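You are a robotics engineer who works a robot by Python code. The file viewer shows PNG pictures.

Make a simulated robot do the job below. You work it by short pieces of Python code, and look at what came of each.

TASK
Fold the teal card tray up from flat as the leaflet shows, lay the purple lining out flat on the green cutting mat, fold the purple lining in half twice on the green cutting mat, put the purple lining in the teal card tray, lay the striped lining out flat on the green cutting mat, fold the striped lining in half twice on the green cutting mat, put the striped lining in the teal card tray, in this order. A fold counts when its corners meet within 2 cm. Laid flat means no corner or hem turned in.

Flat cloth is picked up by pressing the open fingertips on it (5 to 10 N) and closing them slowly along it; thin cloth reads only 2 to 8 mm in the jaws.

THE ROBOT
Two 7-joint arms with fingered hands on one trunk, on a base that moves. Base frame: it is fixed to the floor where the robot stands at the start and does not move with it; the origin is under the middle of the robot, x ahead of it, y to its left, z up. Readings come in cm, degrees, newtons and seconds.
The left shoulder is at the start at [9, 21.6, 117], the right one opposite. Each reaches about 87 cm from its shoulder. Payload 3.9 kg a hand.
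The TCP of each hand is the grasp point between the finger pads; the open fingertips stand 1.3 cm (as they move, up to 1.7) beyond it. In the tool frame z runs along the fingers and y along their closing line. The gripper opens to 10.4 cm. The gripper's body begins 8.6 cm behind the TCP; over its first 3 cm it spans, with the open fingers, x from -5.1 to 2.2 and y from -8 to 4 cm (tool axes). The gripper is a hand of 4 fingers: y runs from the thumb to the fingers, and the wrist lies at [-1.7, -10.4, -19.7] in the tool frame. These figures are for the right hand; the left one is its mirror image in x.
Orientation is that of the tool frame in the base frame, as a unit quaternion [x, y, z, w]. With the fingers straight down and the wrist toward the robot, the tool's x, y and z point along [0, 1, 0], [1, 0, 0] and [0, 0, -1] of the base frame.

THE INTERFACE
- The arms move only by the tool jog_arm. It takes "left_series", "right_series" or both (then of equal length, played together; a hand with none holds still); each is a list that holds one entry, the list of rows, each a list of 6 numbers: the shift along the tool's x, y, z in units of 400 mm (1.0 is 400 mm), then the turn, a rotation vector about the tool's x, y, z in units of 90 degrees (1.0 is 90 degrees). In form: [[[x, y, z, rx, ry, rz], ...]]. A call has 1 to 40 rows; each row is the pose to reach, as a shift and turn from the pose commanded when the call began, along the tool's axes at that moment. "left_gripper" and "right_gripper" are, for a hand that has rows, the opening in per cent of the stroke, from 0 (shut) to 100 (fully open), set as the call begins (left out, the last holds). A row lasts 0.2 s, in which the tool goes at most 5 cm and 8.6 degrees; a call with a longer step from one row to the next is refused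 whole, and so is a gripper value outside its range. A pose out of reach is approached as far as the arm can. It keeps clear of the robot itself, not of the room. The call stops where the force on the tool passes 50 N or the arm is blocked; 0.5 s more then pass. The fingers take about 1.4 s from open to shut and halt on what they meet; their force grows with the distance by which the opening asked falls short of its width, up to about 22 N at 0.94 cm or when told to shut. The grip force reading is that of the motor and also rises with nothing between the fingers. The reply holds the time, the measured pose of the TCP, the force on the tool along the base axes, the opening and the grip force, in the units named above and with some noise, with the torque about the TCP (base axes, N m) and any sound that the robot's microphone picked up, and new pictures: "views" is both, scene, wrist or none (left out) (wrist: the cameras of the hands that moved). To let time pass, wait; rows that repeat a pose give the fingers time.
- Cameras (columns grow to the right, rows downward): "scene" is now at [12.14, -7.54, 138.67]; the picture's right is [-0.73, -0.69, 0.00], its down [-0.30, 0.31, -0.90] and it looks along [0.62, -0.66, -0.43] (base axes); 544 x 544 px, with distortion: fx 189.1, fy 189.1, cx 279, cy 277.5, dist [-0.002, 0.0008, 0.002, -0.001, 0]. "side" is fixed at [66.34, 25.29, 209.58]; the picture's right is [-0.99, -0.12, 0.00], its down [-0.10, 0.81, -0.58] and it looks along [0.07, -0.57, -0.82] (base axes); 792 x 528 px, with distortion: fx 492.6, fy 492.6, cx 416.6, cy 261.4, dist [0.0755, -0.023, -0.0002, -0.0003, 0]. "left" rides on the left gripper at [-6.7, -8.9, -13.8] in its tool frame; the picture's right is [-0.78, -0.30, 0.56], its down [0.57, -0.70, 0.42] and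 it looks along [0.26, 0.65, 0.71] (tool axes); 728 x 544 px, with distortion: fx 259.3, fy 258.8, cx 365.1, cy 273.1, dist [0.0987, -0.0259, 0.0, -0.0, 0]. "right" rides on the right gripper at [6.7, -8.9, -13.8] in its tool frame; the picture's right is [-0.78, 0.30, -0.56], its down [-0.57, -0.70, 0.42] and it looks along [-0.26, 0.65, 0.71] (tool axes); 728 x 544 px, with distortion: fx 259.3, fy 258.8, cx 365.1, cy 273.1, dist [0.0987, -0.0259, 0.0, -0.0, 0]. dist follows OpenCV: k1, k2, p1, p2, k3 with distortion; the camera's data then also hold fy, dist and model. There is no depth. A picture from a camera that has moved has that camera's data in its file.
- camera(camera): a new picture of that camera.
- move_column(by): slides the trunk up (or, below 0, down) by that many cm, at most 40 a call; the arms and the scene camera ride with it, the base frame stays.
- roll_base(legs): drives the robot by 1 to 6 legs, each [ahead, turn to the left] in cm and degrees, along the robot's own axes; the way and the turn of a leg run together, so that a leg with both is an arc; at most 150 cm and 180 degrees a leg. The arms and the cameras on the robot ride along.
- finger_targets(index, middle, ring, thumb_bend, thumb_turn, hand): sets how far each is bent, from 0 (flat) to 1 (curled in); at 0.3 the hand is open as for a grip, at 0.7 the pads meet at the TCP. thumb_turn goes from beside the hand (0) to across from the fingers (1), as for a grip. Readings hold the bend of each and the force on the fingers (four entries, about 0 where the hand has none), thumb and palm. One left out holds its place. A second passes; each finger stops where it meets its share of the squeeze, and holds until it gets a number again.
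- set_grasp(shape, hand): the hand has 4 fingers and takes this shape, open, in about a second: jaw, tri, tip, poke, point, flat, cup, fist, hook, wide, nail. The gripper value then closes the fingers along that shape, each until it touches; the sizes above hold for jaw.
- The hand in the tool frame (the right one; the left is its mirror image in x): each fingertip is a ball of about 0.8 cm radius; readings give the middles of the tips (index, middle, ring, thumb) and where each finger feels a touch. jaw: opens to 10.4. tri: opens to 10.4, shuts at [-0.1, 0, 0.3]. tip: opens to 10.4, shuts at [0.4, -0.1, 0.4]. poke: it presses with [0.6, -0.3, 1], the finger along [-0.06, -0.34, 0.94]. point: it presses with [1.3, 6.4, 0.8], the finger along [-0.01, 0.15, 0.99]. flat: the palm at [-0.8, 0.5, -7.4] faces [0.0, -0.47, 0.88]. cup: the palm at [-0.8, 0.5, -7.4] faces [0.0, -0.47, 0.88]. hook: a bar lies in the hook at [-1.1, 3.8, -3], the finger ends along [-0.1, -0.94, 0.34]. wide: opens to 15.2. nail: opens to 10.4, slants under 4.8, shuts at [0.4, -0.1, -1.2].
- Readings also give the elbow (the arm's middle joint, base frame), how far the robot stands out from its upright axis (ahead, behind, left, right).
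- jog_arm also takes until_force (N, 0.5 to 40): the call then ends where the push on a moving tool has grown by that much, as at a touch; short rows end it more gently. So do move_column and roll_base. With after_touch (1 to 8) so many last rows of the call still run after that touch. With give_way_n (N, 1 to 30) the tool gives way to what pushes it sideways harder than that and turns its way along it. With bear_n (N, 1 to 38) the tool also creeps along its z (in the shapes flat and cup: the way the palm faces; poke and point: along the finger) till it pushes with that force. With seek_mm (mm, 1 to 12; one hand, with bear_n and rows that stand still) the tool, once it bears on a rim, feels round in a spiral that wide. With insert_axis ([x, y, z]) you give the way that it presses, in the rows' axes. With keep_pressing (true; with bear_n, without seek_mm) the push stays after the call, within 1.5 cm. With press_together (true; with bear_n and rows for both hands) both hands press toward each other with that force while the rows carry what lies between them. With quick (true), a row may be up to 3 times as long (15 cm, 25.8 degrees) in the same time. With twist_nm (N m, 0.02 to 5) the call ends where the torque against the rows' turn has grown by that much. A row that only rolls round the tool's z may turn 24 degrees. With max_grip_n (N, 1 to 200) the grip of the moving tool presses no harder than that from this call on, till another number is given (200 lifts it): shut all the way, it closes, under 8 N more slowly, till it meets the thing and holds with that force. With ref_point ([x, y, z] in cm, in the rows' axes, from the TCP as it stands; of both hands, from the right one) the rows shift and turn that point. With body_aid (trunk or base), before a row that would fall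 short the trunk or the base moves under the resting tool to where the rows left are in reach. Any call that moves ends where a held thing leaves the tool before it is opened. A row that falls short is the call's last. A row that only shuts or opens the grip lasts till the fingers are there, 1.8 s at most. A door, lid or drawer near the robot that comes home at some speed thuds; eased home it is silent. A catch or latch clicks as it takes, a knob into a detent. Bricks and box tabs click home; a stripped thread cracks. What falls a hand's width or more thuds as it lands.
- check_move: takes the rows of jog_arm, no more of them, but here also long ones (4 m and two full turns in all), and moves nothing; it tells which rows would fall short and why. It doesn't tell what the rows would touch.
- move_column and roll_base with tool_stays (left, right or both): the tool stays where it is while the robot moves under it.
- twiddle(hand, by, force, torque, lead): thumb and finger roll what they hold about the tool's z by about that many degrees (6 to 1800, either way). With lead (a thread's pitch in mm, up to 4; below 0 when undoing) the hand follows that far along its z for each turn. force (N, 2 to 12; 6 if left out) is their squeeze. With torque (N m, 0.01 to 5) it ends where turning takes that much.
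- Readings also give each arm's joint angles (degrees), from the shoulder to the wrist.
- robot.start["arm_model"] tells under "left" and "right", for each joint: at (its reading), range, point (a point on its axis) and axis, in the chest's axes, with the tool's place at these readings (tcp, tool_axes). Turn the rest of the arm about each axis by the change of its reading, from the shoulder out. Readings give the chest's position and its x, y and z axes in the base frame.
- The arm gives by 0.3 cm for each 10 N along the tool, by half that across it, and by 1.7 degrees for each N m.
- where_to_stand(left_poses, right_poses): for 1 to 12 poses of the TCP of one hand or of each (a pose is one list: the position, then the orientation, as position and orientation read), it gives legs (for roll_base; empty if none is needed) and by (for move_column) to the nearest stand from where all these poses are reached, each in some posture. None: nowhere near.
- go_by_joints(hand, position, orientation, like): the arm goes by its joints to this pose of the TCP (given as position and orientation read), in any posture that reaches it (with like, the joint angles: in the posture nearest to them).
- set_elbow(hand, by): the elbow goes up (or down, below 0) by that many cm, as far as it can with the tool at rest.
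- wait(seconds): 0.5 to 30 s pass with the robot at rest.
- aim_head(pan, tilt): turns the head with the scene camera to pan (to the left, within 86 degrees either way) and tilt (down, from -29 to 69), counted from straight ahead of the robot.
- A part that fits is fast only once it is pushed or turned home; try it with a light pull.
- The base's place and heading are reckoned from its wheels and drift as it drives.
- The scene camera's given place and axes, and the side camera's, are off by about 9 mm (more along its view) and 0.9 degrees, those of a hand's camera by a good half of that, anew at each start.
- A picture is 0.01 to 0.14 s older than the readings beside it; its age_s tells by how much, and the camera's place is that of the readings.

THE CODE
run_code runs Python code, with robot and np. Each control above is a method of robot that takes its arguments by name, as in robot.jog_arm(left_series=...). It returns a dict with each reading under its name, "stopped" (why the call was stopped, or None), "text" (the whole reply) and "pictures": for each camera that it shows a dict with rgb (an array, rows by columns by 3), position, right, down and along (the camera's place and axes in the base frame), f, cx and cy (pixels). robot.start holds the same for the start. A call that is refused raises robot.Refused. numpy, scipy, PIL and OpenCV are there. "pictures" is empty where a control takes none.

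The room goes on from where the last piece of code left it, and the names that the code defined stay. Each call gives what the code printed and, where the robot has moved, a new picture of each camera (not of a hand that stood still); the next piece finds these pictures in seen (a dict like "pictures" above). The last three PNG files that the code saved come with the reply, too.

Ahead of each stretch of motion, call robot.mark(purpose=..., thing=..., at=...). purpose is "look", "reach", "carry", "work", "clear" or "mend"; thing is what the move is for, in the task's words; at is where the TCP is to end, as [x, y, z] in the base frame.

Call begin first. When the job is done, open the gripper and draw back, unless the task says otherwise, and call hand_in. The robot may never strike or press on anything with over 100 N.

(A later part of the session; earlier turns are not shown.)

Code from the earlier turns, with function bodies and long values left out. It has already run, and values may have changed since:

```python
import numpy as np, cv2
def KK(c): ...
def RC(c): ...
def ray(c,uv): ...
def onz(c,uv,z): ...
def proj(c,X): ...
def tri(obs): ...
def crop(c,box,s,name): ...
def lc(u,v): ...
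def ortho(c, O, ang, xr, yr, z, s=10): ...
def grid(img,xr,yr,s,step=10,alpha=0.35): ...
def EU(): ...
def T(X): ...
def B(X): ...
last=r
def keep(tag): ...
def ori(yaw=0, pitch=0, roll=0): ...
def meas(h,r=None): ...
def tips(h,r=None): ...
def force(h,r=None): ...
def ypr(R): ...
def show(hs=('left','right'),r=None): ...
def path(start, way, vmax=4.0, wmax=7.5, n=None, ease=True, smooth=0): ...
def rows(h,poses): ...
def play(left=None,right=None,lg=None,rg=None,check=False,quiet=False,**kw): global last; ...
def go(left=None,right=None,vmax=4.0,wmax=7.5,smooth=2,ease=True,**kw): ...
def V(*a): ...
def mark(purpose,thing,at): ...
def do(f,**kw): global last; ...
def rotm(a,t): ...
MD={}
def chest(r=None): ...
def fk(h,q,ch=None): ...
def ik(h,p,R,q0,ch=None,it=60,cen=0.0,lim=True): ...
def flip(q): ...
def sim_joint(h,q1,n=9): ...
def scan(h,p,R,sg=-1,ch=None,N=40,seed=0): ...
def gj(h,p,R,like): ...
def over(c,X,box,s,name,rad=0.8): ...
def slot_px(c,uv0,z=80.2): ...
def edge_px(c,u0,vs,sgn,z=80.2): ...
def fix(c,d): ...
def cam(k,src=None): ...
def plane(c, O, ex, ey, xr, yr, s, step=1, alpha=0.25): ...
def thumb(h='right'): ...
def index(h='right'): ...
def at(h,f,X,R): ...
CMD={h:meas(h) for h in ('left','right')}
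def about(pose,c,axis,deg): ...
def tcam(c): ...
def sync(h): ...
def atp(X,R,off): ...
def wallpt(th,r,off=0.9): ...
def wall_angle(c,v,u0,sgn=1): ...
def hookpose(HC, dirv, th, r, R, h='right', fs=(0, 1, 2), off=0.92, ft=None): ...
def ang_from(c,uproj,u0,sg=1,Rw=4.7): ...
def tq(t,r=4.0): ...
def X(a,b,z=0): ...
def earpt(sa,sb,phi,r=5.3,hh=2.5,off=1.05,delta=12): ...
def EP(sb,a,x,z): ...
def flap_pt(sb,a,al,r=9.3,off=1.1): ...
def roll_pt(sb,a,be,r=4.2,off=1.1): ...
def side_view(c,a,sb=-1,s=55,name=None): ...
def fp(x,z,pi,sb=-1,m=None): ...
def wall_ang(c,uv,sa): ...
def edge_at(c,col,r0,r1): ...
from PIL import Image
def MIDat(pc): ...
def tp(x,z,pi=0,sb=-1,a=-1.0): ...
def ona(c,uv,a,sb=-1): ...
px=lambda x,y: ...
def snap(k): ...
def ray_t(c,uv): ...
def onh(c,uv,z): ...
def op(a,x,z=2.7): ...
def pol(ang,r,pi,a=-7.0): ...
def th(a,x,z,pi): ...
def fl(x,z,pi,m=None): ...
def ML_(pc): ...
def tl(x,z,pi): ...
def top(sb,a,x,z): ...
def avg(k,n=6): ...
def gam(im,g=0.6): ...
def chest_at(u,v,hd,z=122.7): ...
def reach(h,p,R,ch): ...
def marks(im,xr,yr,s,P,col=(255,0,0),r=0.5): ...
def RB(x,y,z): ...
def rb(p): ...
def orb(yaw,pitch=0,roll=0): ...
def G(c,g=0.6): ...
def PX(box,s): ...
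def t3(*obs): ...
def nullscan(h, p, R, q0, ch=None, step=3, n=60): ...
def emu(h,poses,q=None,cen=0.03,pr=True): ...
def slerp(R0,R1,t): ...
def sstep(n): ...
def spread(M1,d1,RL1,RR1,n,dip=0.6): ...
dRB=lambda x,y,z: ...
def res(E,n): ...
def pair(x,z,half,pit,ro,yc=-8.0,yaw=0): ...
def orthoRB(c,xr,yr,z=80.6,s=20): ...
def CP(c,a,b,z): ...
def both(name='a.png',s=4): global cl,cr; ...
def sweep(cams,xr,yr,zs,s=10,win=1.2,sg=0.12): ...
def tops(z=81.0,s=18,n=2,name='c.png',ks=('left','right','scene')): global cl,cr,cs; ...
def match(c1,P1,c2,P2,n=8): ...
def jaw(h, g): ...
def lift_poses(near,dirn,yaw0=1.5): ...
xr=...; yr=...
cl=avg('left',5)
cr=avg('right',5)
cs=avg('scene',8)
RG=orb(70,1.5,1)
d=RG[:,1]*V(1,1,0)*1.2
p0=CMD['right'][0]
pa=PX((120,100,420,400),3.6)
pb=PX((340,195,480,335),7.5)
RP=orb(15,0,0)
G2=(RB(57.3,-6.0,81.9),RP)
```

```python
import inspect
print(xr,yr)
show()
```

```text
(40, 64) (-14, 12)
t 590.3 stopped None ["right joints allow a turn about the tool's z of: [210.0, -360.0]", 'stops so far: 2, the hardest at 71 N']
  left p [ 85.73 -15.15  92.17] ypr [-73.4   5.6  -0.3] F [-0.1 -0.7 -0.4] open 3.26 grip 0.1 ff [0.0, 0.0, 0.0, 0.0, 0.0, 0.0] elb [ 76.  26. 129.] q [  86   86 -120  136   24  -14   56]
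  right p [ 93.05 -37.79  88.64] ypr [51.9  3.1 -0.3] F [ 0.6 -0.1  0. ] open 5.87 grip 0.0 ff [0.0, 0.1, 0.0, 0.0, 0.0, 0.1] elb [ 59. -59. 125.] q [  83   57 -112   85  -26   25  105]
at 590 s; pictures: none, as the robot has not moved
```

```python
tops(81.0,20,3,'c.png')
sd=avg('side',3)
Image.fromarray(np.hstack([cl['rgb'],cr['rgb']])).save('a.png')
a=cv2.resize(cs['rgb'],None,fx=1.5,fy=1.5,interpolation=cv2.INTER_CUBIC);b=cv2.resize(sd['rgb'],(1224,816),interpolation=cv2.INTER_CUBIC)
Image.fromarray(np.hstack([a,b])).save('b.png')
```

```text
at 590 s; pictures: c.png, a.png
```

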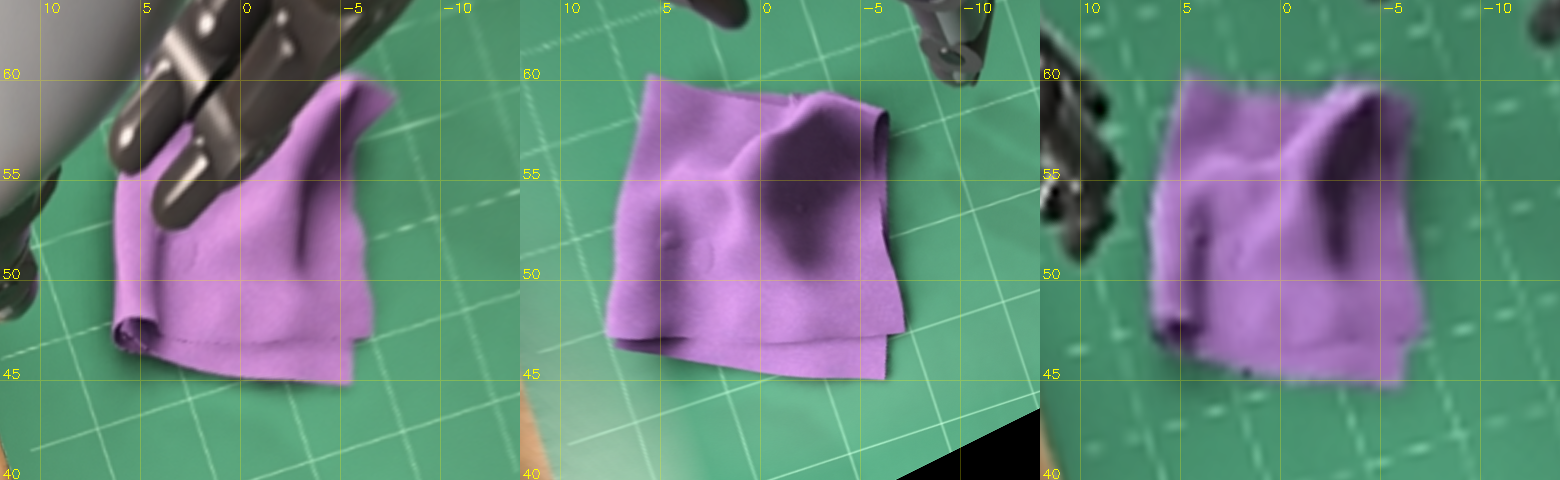

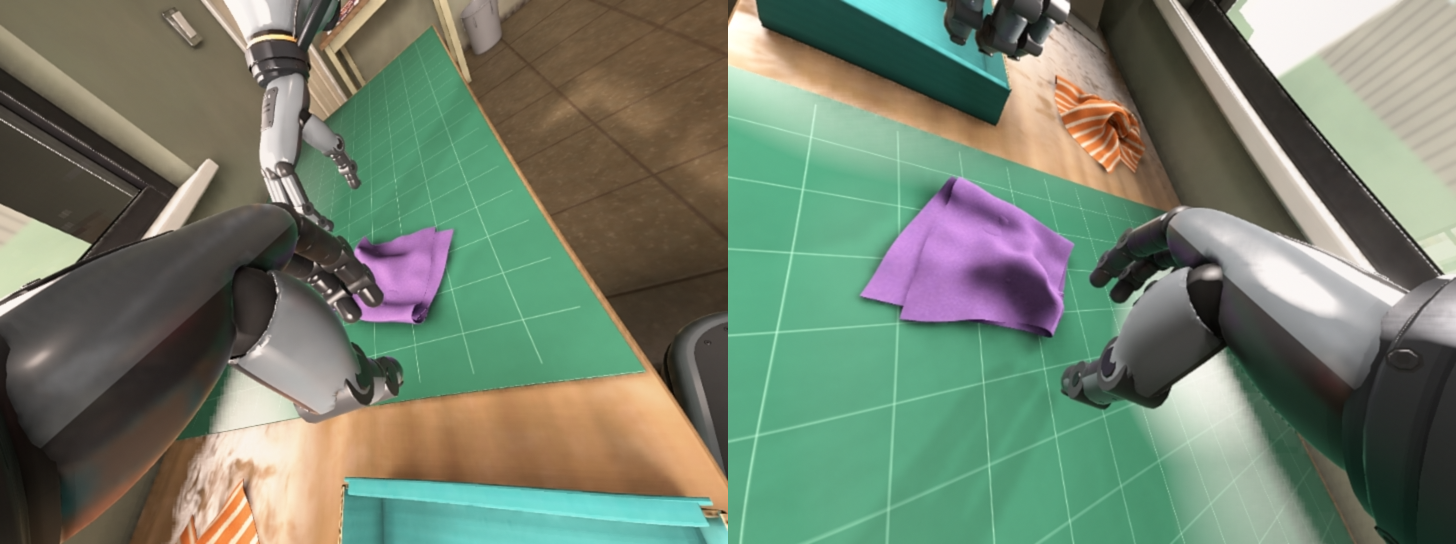

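```python
cr=avg('right',5);cl=avg('left',5)
def gam(a,g=0.6): return (255*(a/255.)**g).astype(np.uint8)
a=cv2.resize(gam(cr['rgb'])[165:350,120:360],None,fx=5,fy=5,interpolation=cv2.INTER_CUBIC)
Image.fromarray(a).save('a.png')
a=cv2.resize(gam(cl['rgb'])[215:335,340:470],None,fx=7,fy=7,interpolation=cv2.INTER_CUBIC)
Image.fromarray(a).save('b.png')
print(rb(T(cr['position'])),rb(T(cl['position'])),rb(T(cs['position'])),rb(T(sd['position'])))
```

```text
[ 48.34 -14.81 101.83] [ 33.89  15.2  104.42] [ 12.25   1.27 140.2 ] [-28.83  68.68 209.58]
at 590 s; pictures: a.png, b.png
```

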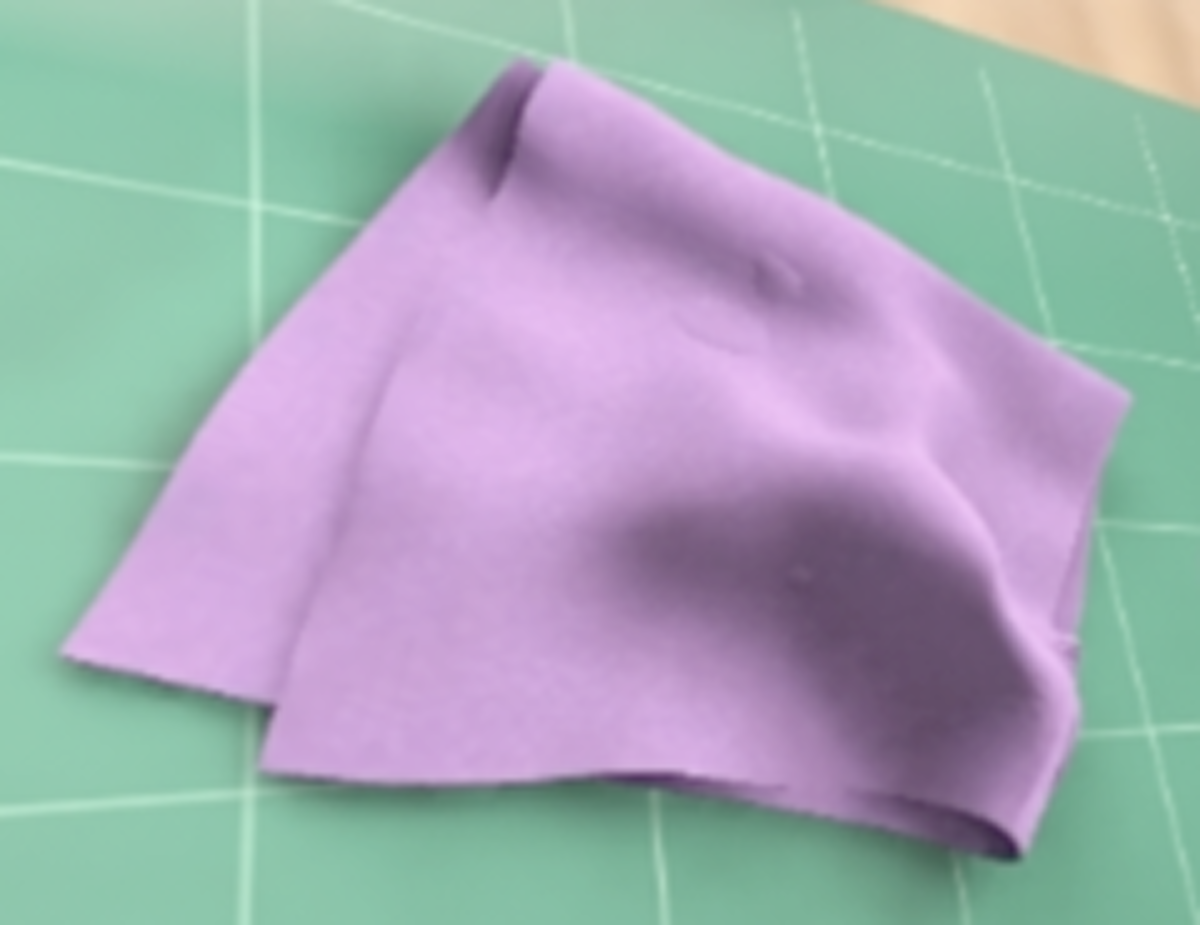

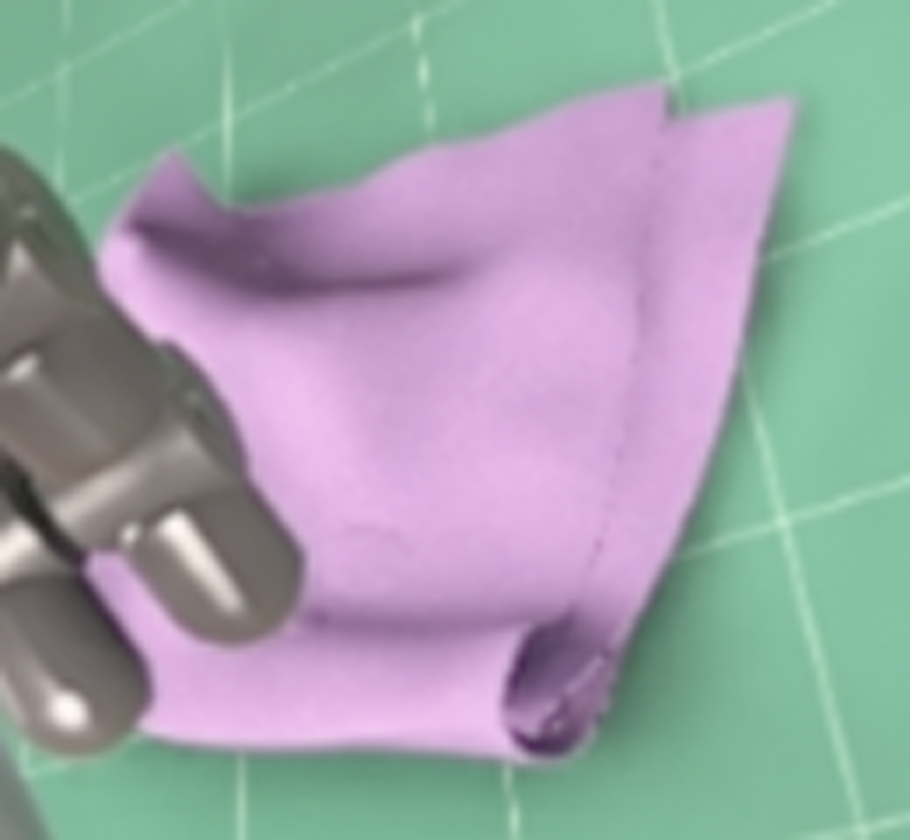

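```python
print(MD['right']['rng'],MD['left']['rng']);print(chest())
def emu2(h,poses,q,ch=None,cen=0.03,tag=''):
    q=np.array(q,float);mx=0;bad=0;mg=99
    for p,R in poses:
        q2,e,pts_=ik(h,p,R,q,ch,it=20,cen=cen);mx=max(mx,np.abs(q2-q).max());bad=max(bad,e);q=q2
        mg=min(mg,np.min(q-MD[h]['rng'][:,0]),np.min(MD[h]['rng'][:,1]-q))
    print(tag,h,'end',q.round(),'maxstep',round(mx),'err',round(bad,2),'margin',round(mg),'elb',pts_[3].round())
    return q
GP=(RB(52,4.9,81.9),orb(86,0,0))
q0=last['right_joint angles']
q1=emu2('right',path(CMD['right'],[(RB(52.5,4,86),orb(86,0,0)),GP]),q0,tag='pinch')
UP=(RB(52,0,98),orb(80,0,0))
q2=emu2('right',path(GP,[UP]),q1,tag='up')
c,Rc=chest()
for dz,back in ((0,0),(10,0),(18,0),(0,12)):
  ch=(c+V(0,0,dz)-dRB(back,0,0),Rc)
  for v in (-30,-42):
    for pit in (0,-15):
        E0=(V(70,v,97),ori(0,pit,0));E1=(V(71,v,85),ori(0,pit,0));E2=(V(90,v,83),ori(0,pit,0))
        q=emu2('right',path(UP,[E0,E1]),q2,ch,tag=f'{dz} {back} {v} {pit}')
```

```text
[[ -66.  170.]
 [ -23.  147.]
 [-147.  147.]
 [   2.  144.]
 [-164.  164.]
 [-115.  115.]
 [-172.  172.]] [[ -66.  170.]
 [ -23.  147.]
 [-147.  147.]
 [   2.  144.]
 [-164.  164.]
 [-115.  115.]
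 [-172.  172.]]
(array([ 40.48, -12.23, 122.05]), array([[ 0.95,  0.32, -0.  ],
       [-0.32,  0.95, -0.  ],
       [ 0.  ,  0.  ,  1.  ]]))
pinch right end [  79.   35. -110.   75.  -35.   26.  108.] maxstep 5 err 0.0 margin 35 elb [ 66. -52. 120.]
up right end [  96.   56. -109.   95.  -41.   32.  126.] maxstep 4 err 0.0 margin 37 elb [ 61. -57. 131.]
0 0 -30 0 right end [  77.   61. -128.  142.   -3.  -65.  115.] maxstep 33 err 25.99 margin 1 elb [ 56. -61. 123.]
0 0 -30 -15 right end [  99.   53. -136.  141.   24.  -50.  117.] maxstep 28 err 15.2 margin 1 elb [ 61. -57. 131.]
0 0 -42 0 right end [  72.   88. -127.  139.  -11.  -41.  103.] maxstep 89 err 37.95 margin 1 elb [ 43. -65. 126.]
0 0 -42 -15 right end [  93.   80. -138.  139.   23.  -39.   90.] maxstep 68 err 47.91 margin 1 elb [ 49. -63. 130.]
10 0 -30 0 right end [  56.   54. -120.  125.  -13.  -62.  113.] maxstep 14 err 2.51 margin 1 elb [ 54. -60. 123.]
10 0 -30 -15 right end [  72.   50. -126.  125.   14.  -54.  110.] maxstep 20 err 4.53 margin 1 elb [ 60. -58. 128.]
10 0 -42 0 right end [  50.   75. -114.  122.  -21.  -41.  110.] maxstep 16 err 1.96 margin 1 elb [ 45. -64. 128.]
10 0 -42 -15 right end [  62.   72. -118.  124.   13.  -41.   91.] maxstep 35 err 11.97 margin 1 elb [ 50. -64. 130.]
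18 0 -30 0 right end [  43.   48. -113.  108.  -19.  -55.  112.] maxstep 22 err 0.0 margin 7 elb [ 52. -58. 125.]
18 0 -30 -15 right end [  59.   44. -122.  110.    8.  -50.  108.] maxstep 21 err 0.35 margin 1 elb [ 58. -57. 130.]
18 0 -42 0 right end [  40.   65. -108.  105.  -28.  -37.  115.] maxstep 22 err 0.0 margin 8 elb [ 46. -62. 130.]
18 0 -42 -15 right end [  55.   61. -118.  108.    4.  -36.   99.] maxstep 21 err 1.5 margin 1 elb [ 52. -62. 133.]
0 12 -30 0 right end [  85.   59. -124.  127.   11.  -48.  110.] maxstep 30 err 9.53 margin 1 elb [ 47. -56. 126.]
0 12 -30 -15 right end [ 109.   44. -140.  122.   39.  -30.  111.] maxstep 31 err 15.96 margin 1 elb [ 52. -48. 134.]
0 12 -42 0 right end [  78.   77. -119.  122.   10.  -32.   96.] maxstep 60 err 39.8 margin 1 elb [ 38. -60. 126.]
0 12 -42 -15 right end [ 122.   48. -146.  112.  -26.   -3.  169.] maxstep 31 err 27.66 margin 1 elb [ 50. -48. 140.]
at 590 s; pictures: none, as the robot has not moved
```

```python
mark('mend','purple lining',GP[0])
LW=(RB(45,19,94),orb(-55,6,0))
RW=[(RB(53,3.5,87.0),orb(83,0.5,0)),(RB(52,4.7,83.4),orb(86,0.5,0))]
emu('left',path(CMD['left'],[LW]));
c=play(left=path(CMD['left'],[LW],n=8),right=path(CMD['right'],RW,n=8,smooth=1),check=True)
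```

```text
left end [ 113.   95. -145.  138.   65.   -7.   15.] maxstep 31 err 0.0 elb [ 72.  28. 134.]
every row is in reach
left fingertips at the last pose, as now bent (base frame): [[61.2, -65.7, 93.9], [63.0, -66.5, 93.9], [65.0, -67.3, 94.2], [64.0, -61.5, 93.5]]
right fingertips at the last pose, as now bent (base frame): [[57.2, -74.3, 83.1], [58.2, -76.2, 83.1], [59.3, -78.1, 83.4], [51.1, -78.7, 83.1]]
at 590 s; pictures: scene, side
```

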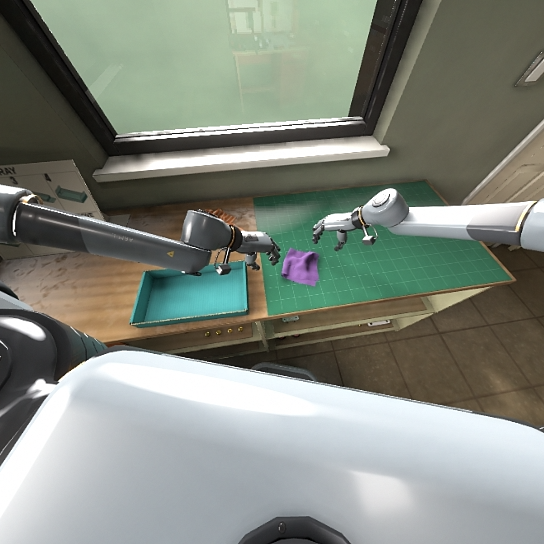

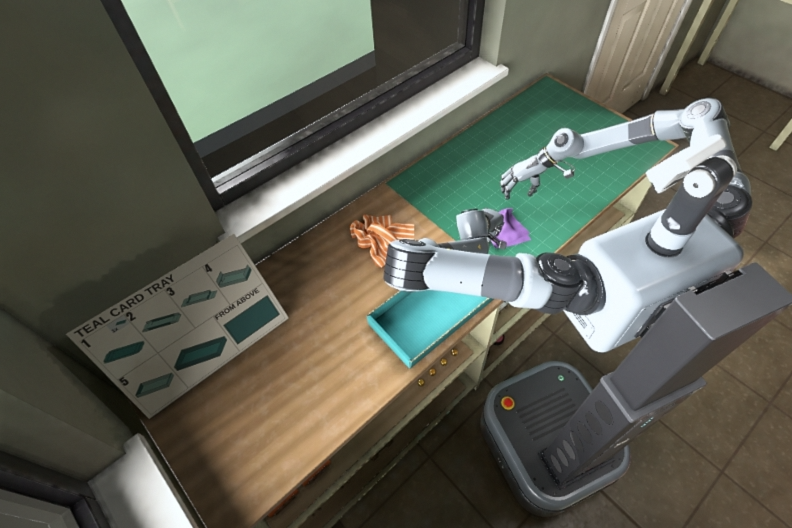

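```python
for P_,y_,p_ in (((45,19,94),-70,6),((47,19,93),-75,6),((44,19,93),-55,18),((44,19,93),-45,15),((44,19,92),-70,-5)):
    print(P_,y_,p_,end=' ');emu2('left',path(CMD['left'],[(RB(*P_),orb(y_,p_,0))],n=8),last['left_joint angles'],cen=0.0)
```

```text
(45, 19, 94) -70 6  left end [ 109.   90. -146.  120.   -9.   21.   77.] maxstep 24 err 6.97 margin 1 elb [ 74.  26. 134.]
(47, 19, 93) -75 6  left end [ 108.   83. -146.  114.    0.   25.   67.] maxstep 23 err 2.71 margin 1 elb [ 76.  24. 134.]
(44, 19, 93) -55 18  left end [ 35. 102. -76. 133.  16.   6.  50.] maxstep 13 err 0.0 margin 8 elb [ 68.  32. 127.]
(44, 19, 93) -45 15  left end [ 24. 101. -65. 132. -16.  -2.  87.] maxstep 15 err 0.0 margin 7 elb [ 67.  32. 126.]
(44, 19, 92) -70 -5  left end [ 116.   82. -139.  132.  108.  -18.  -26.] maxstep 28 err 0.89 margin 1 elb [ 76.  23. 136.]
at 590 s; pictures: none, as the robot has not moved
```

```python
for P_,y_,p_ in (((44,18,92),-40,3),((45,19,92),-35,3),((45,19,91),-30,0),((46,20,92),-30,0),((45,18,91),-42,0)):
    print(P_,y_,p_,end=' ');emu2('left',path(CMD['left'],[(RB(*P_),orb(y_,p_,0))],n=8),last['left_joint angles'],cen=0.0)
```

```text
(44, 18, 92) -40 3  left end [  81.   97. -119.  139.   21.  -20.   62.] maxstep 2 err 0.0 margin 5 elb [ 72.  29. 129.]
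(45, 19, 92) -35 3  left end [  79.   97. -117.  139.   19.  -23.   67.] maxstep 2 err 0.0 margin 5 elb [ 72.  29. 129.]
(45, 19, 91) -30 0  left end [  79.   94. -116.  138.   21.  -29.   71.] maxstep 2 err 0.0 margin 6 elb [ 73.  29. 129.]
(46, 20, 92) -30 0  left end [  83.   95. -119.  138.   26.  -27.   67.] maxstep 2 err 0.0 margin 6 elb [ 72.  29. 130.]
(45, 18, 91) -42 0  left end [  87.   92. -124.  136.   29.  -20.   56.] maxstep 2 err 0.0 margin 7 elb [ 74.  28. 130.]
at 590 s; pictures: none, as the robot has not moved
```

```python
mark('mend','purple lining',GP[0])
LW=(RB(45,20,92),orb(-38,3,0))
play(left=path(CMD['left'],[LW],n=8),right=path(CMD['right'],RW,n=8,smooth=1),rg=34)
print(np.array([rb(t) for t in tips('right')]))
cl=avg('left',3);cr=avg('right',3)
Image.fromarray(np.hstack([cl['rgb'],cr['rgb']])).save('a.png')
crop(cr,(170,220,470,480),3.5,'b.png')
```

```text
t 592.2 stopped None ["left joints allow a turn about the tool's z of: [10.0, -120.0]", "right joints allow a turn about the tool's z of: [90.0, -90.0]", 'stops so far: 2, the hardest at 71 N']
  left p [89.46 -7.24 91.95] ypr [-56.1   2.7  -0.2] F [0.3 1.  1.1] open 3.26 grip 0.1 ff [0.1, 0.0, 0.0, 0.1, 0.0, 0.0] elb [ 71.  29. 130.] q [  82   98 -120  138   25  -19   59]
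  right p [ 91.19 -23.86  83.5 ] ypr [67.5  0.6  0.1] F [-0.3  0.1  0. ] open 3.59 grip 0.0 ff [0.0, 0.1, 0.1, 0.0, 0.1, 0.0] elb [ 66. -52. 122.] q [  84   37 -114   80  -28   23  105]
[[51.1   7.36 83.14]
 [53.13  7.21 83.15]
 [55.21  7.03 83.38]
 [51.6   2.13 83.18]]
at 592 s; pictures: scene, right, left, side, a.png, b.png
```

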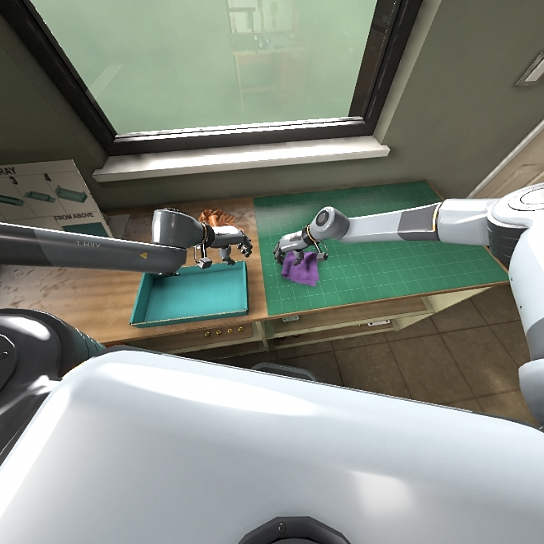

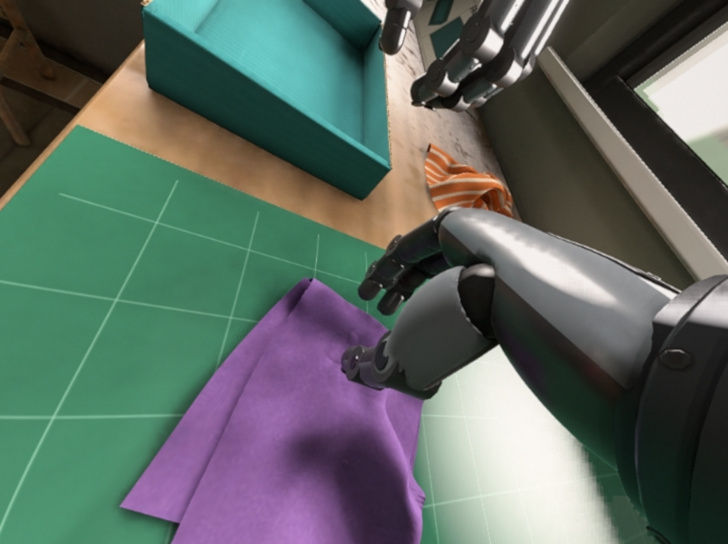

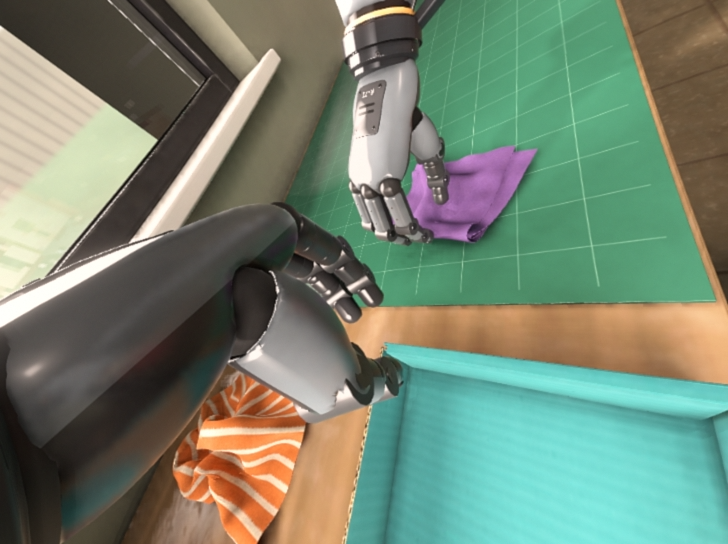

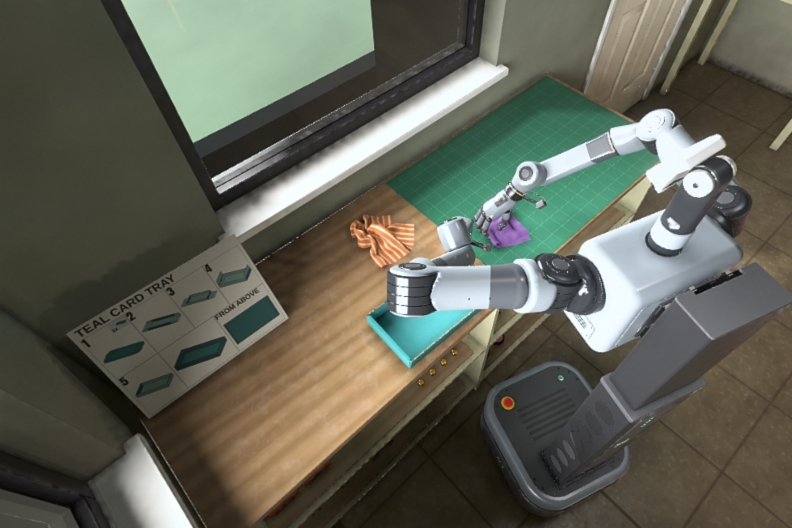

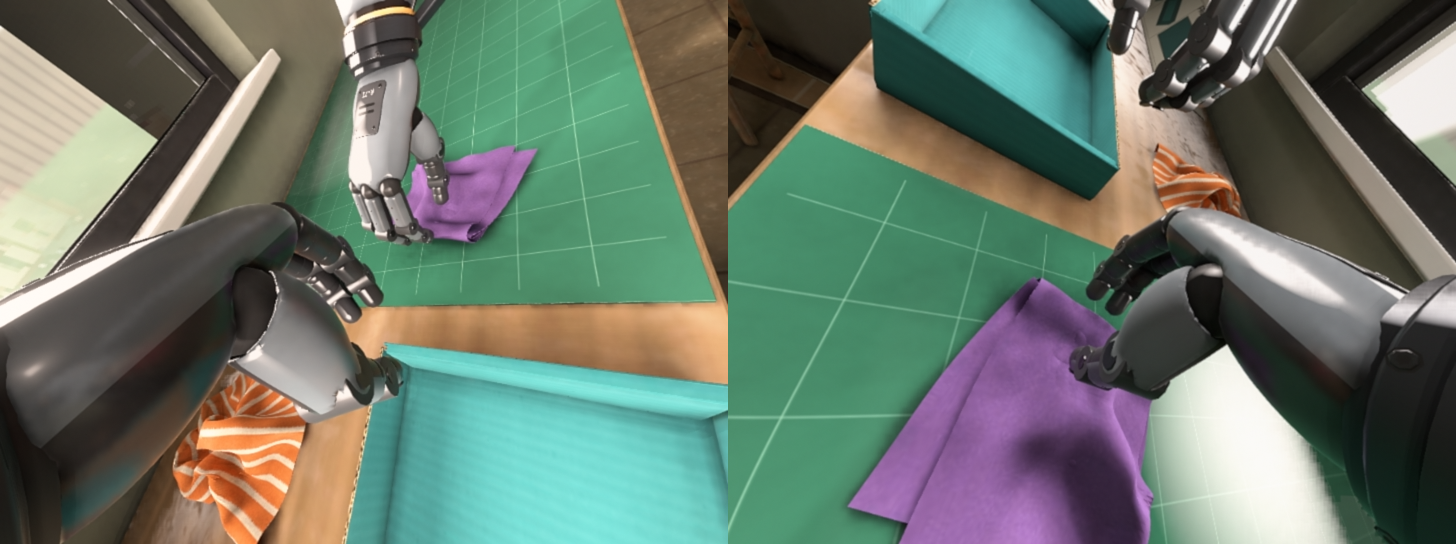

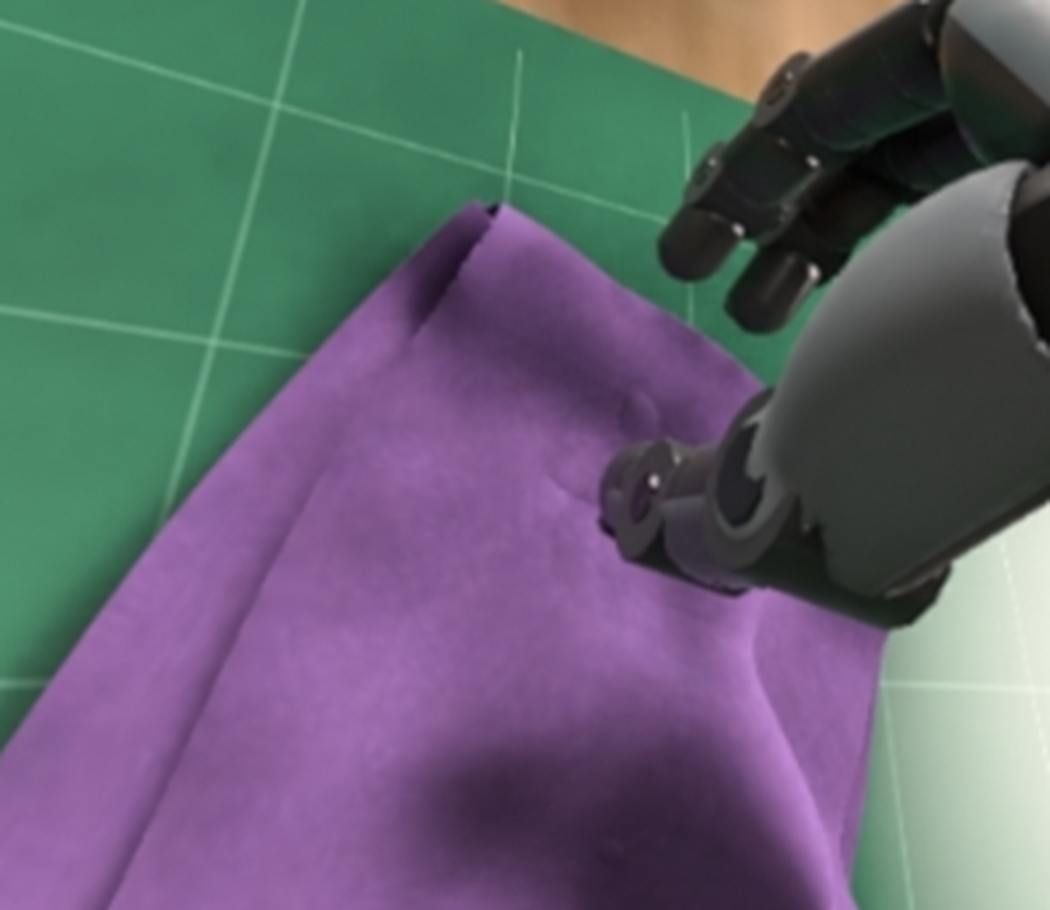

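```python
xr,yr=(44,62),(-2,11)
Image.fromarray(np.hstack([grid(orthoRB(c_,xr,yr,81.3,36),xr,yr,36,1,0.15) for c_ in (cl,cr)])).save('c.png')
crop(cl,(395,135,555,265),7,'a.png')
print(rb(T(cl['position'])),rb(T(cr['position'])))
```

```text
[ 34.97  20.21 104.76] [44.62 -3.9  97.19]
at 592 s; pictures: c.png, a.png
```

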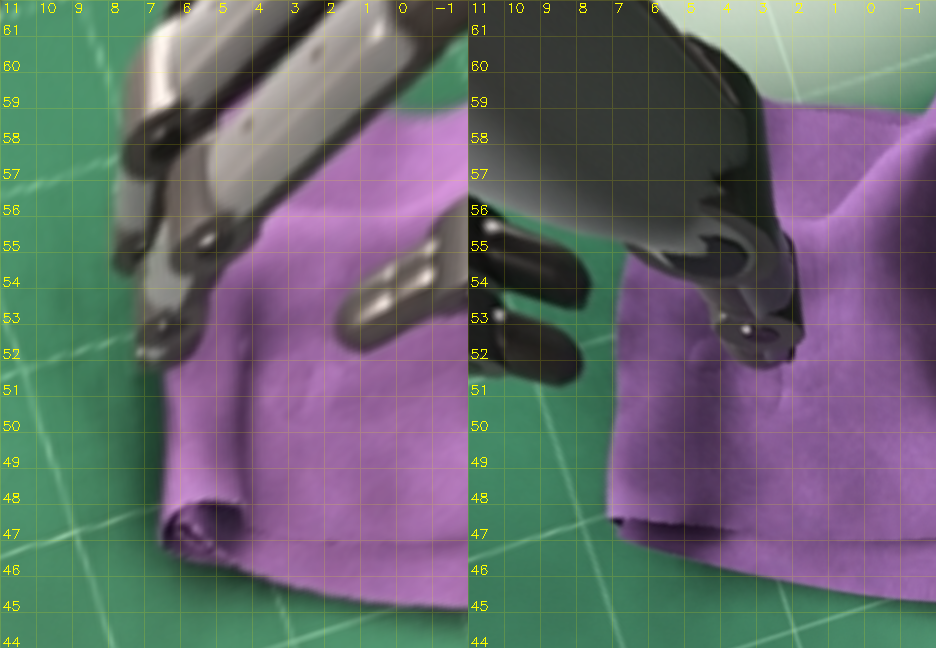

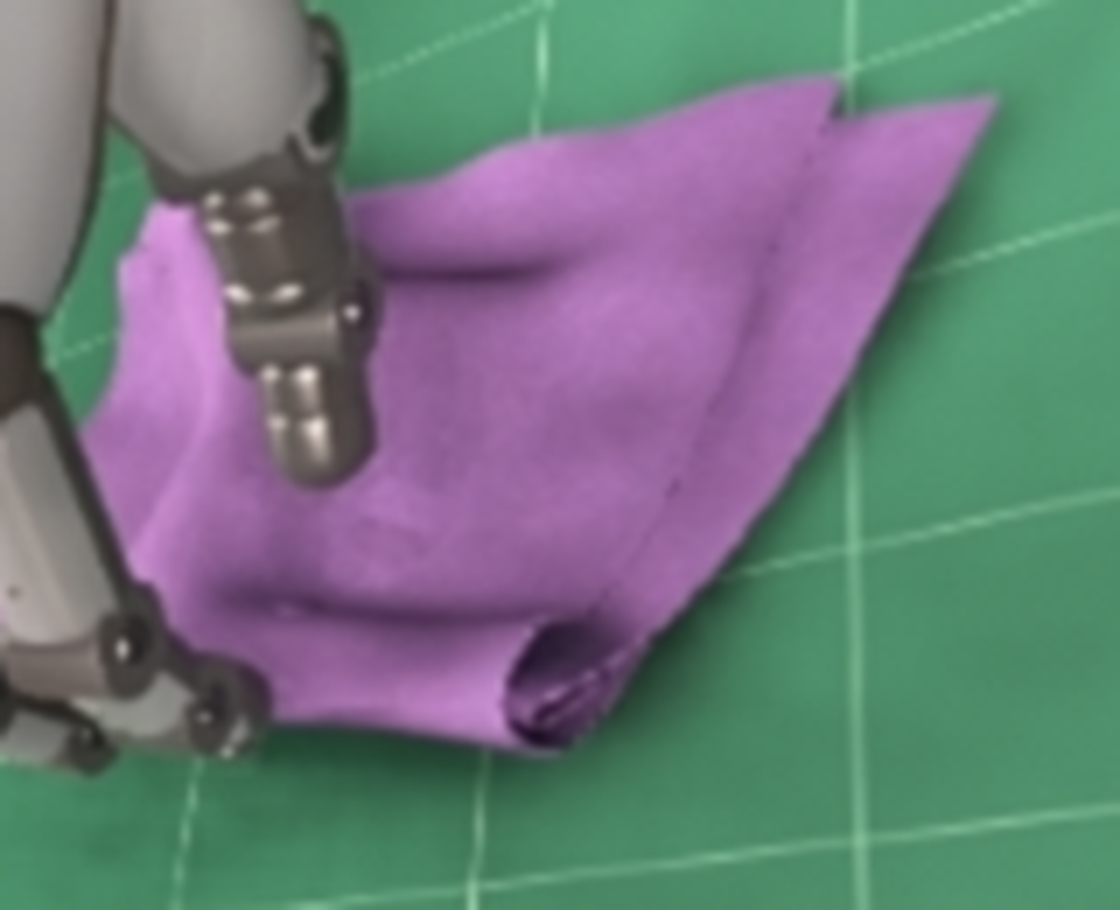

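```python
GP=(RB(51.6,5.35,81.8),orb(86,0.5,0))
mark('mend','purple lining',GP[0])
play(right=[(RB(51.7,5.35,83.0),GP[1]),(RB(51.6,5.35,82.3),GP[1]),GP])
print(np.array([rb(t) for t in tips('right')]))
play(right=[GP]*9,rg=0,max_grip_n=7.5)
print(np.array([rb(t) for t in tips('right')]))
cl=avg('left',3);cr=avg('right',3)
crop(cl,(395,135,555,265),6,'a.png');crop(cr,(170,220,470,480),3.2,'b.png')
```

```text
t 593.2 stopped None ["right joints allow a turn about the tool's z of: [90.0, -80.0]", 'stops so far: 2, the hardest at 71 N']
  right p [ 90.86 -23.17  81.86] ypr [67.5  0.6  0.1] F [0.5 0.2 0. ] open 3.59 grip 0.0 ff [0.0, 0.0, 0.0, 0.0, 0.0, 0.1] elb [ 66. -52. 121.] q [  82   35 -114   78  -28   22  104]
[[50.57  7.91 81.5 ]
 [52.6   7.76 81.51]
 [54.68  7.58 81.74]
 [51.07  2.69 81.54]]
t 595.9 stopped None ["right joints allow a turn about the tool's z of: [90.0, -80.0]", 'stops so far: 2, the hardest at 71 N']
  right p [ 90.99 -23.14  82.  ] ypr [67.5  0.5  0. ] F [ 0.6 -0.4  3.2] open 0.0 grip 7.9 ff [0.1, 0.0, 0.0, 0.0, 0.1, 0.0] elb [ 66. -52. 121.] q [  82   35 -114   78  -28   22  104]
[[50.64  5.76 81.64]
 [52.51  5.61 81.49]
 [54.32  5.2  81.86]
 [51.35  4.02 81.62]]
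at 596 s; pictures: scene, right, side, a.png, b.png
```

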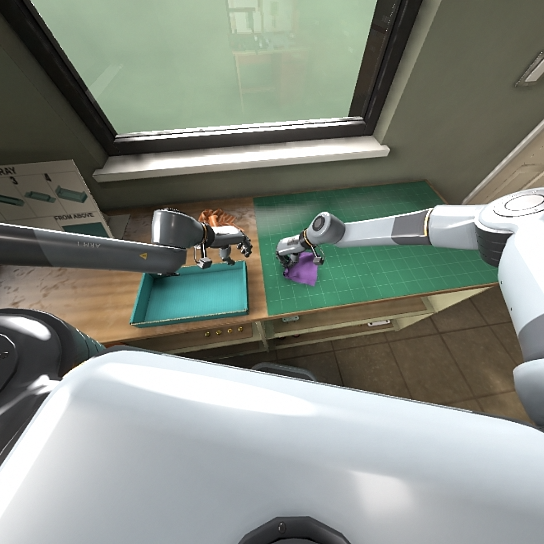

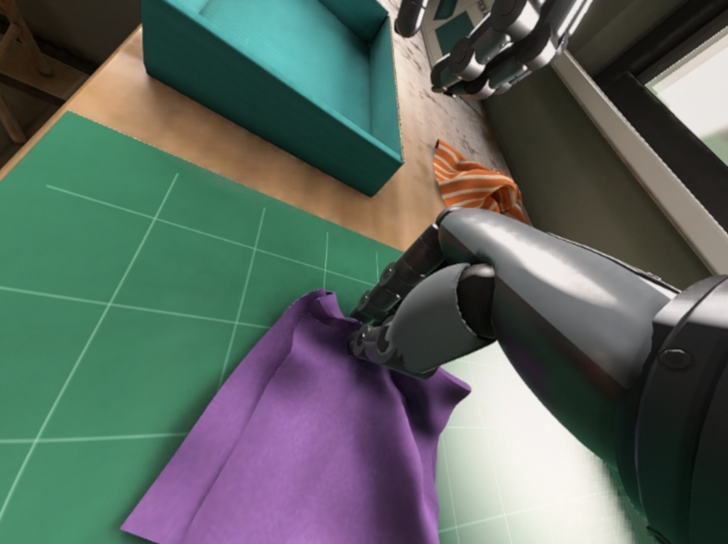

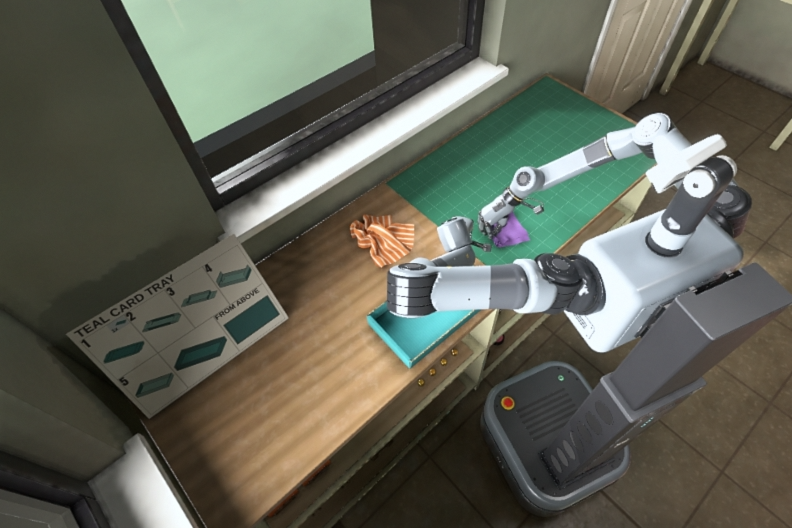

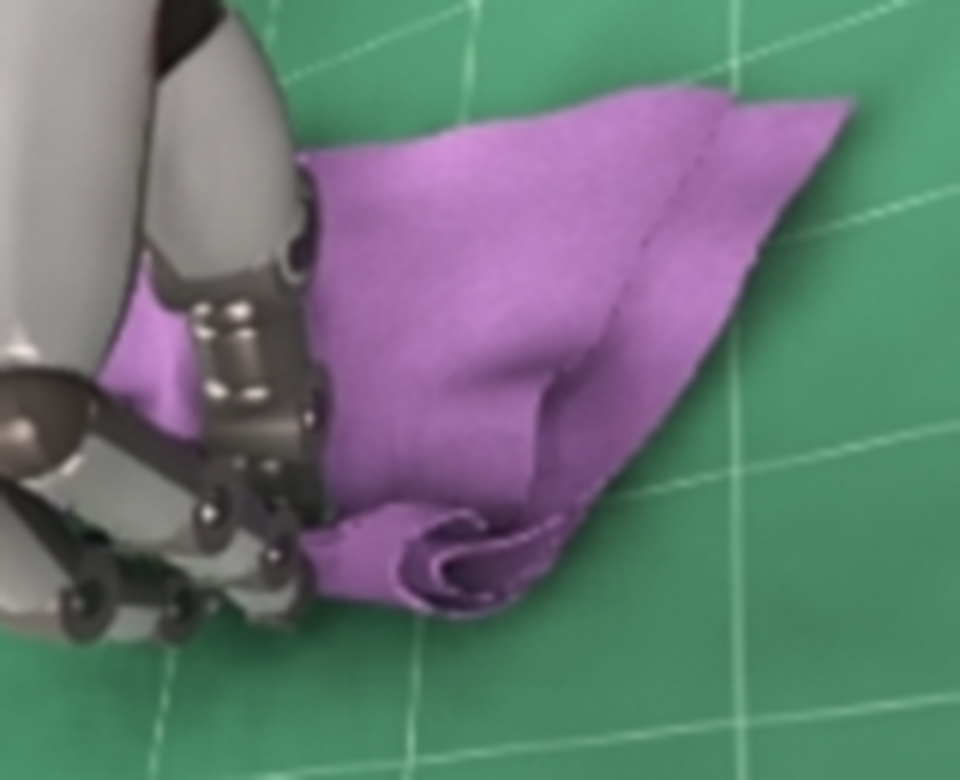

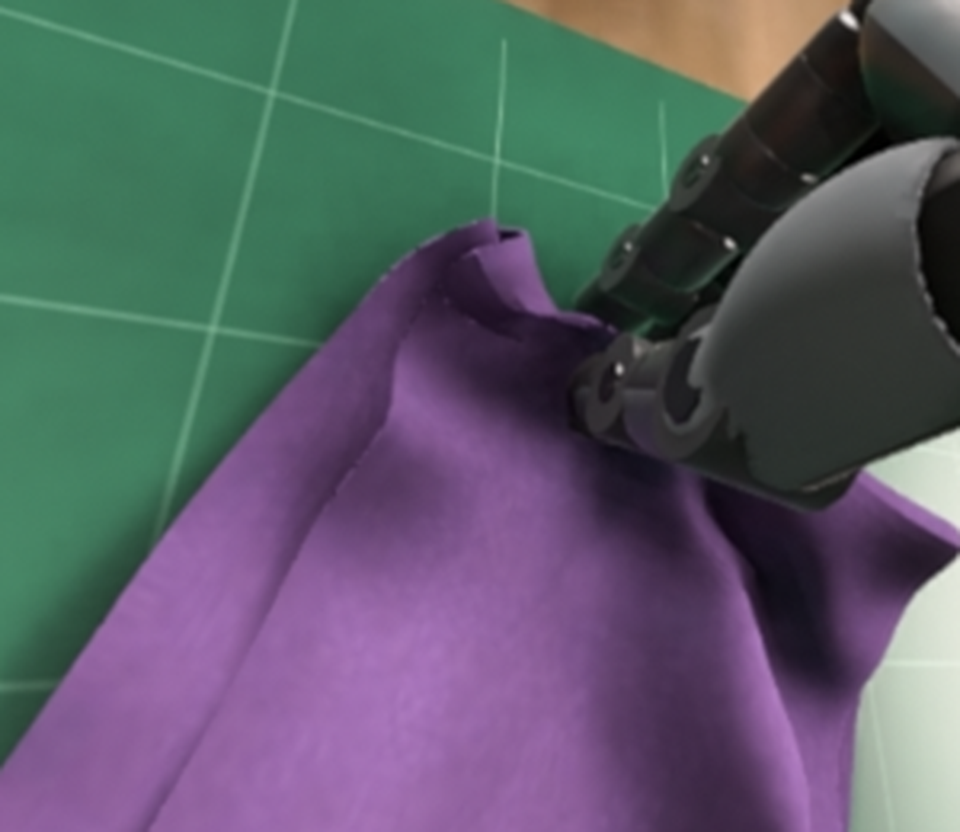

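```python
UP=(RB(51.6,-1.0,96.5),orb(82,0.5,0))
mark('mend','purple lining',UP[0])
PP=path(CMD['right'],[(RB(51.6,4.6,85.0),orb(86,0.5,0)),(RB(51.6,2.5,90.0),orb(85,0.5,0)),UP],vmax=1.3,smooth=2)
print(len(PP))
play(right=PP[:5],rg=0,max_grip_n=11)
print(np.array([rb(t) for t in tips('right')]))
cl=avg('left',3);cr=avg('right',3)
crop(cl,(395,115,555,265),5.5,'a.png');crop(cr,(170,220,470,480),3.2,'b.png')
```

```text
15
t 597.3 stopped None ["right joints allow a turn about the tool's z of: [80.0, -360.0]", 'stops so far: 2, the hardest at 71 N']
  right p [ 90.45 -24.49  86.64] ypr [67.5  0.5  0. ] F [-0.2 -0.1  0.3] open 0.0 grip 11.0 ff [0.0, 0.1, 0.0, 0.0, 0.1, 0.1] elb [ 65. -53. 124.] q [  88   41 -115   85  -29   24  107]
[[50.55  4.31 86.28]
 [52.46  4.24 86.07]
 [54.23  3.75 86.5 ]
 [51.21  2.66 86.14]]
at 597 s; pictures: scene, right, side, a.png, b.png
```

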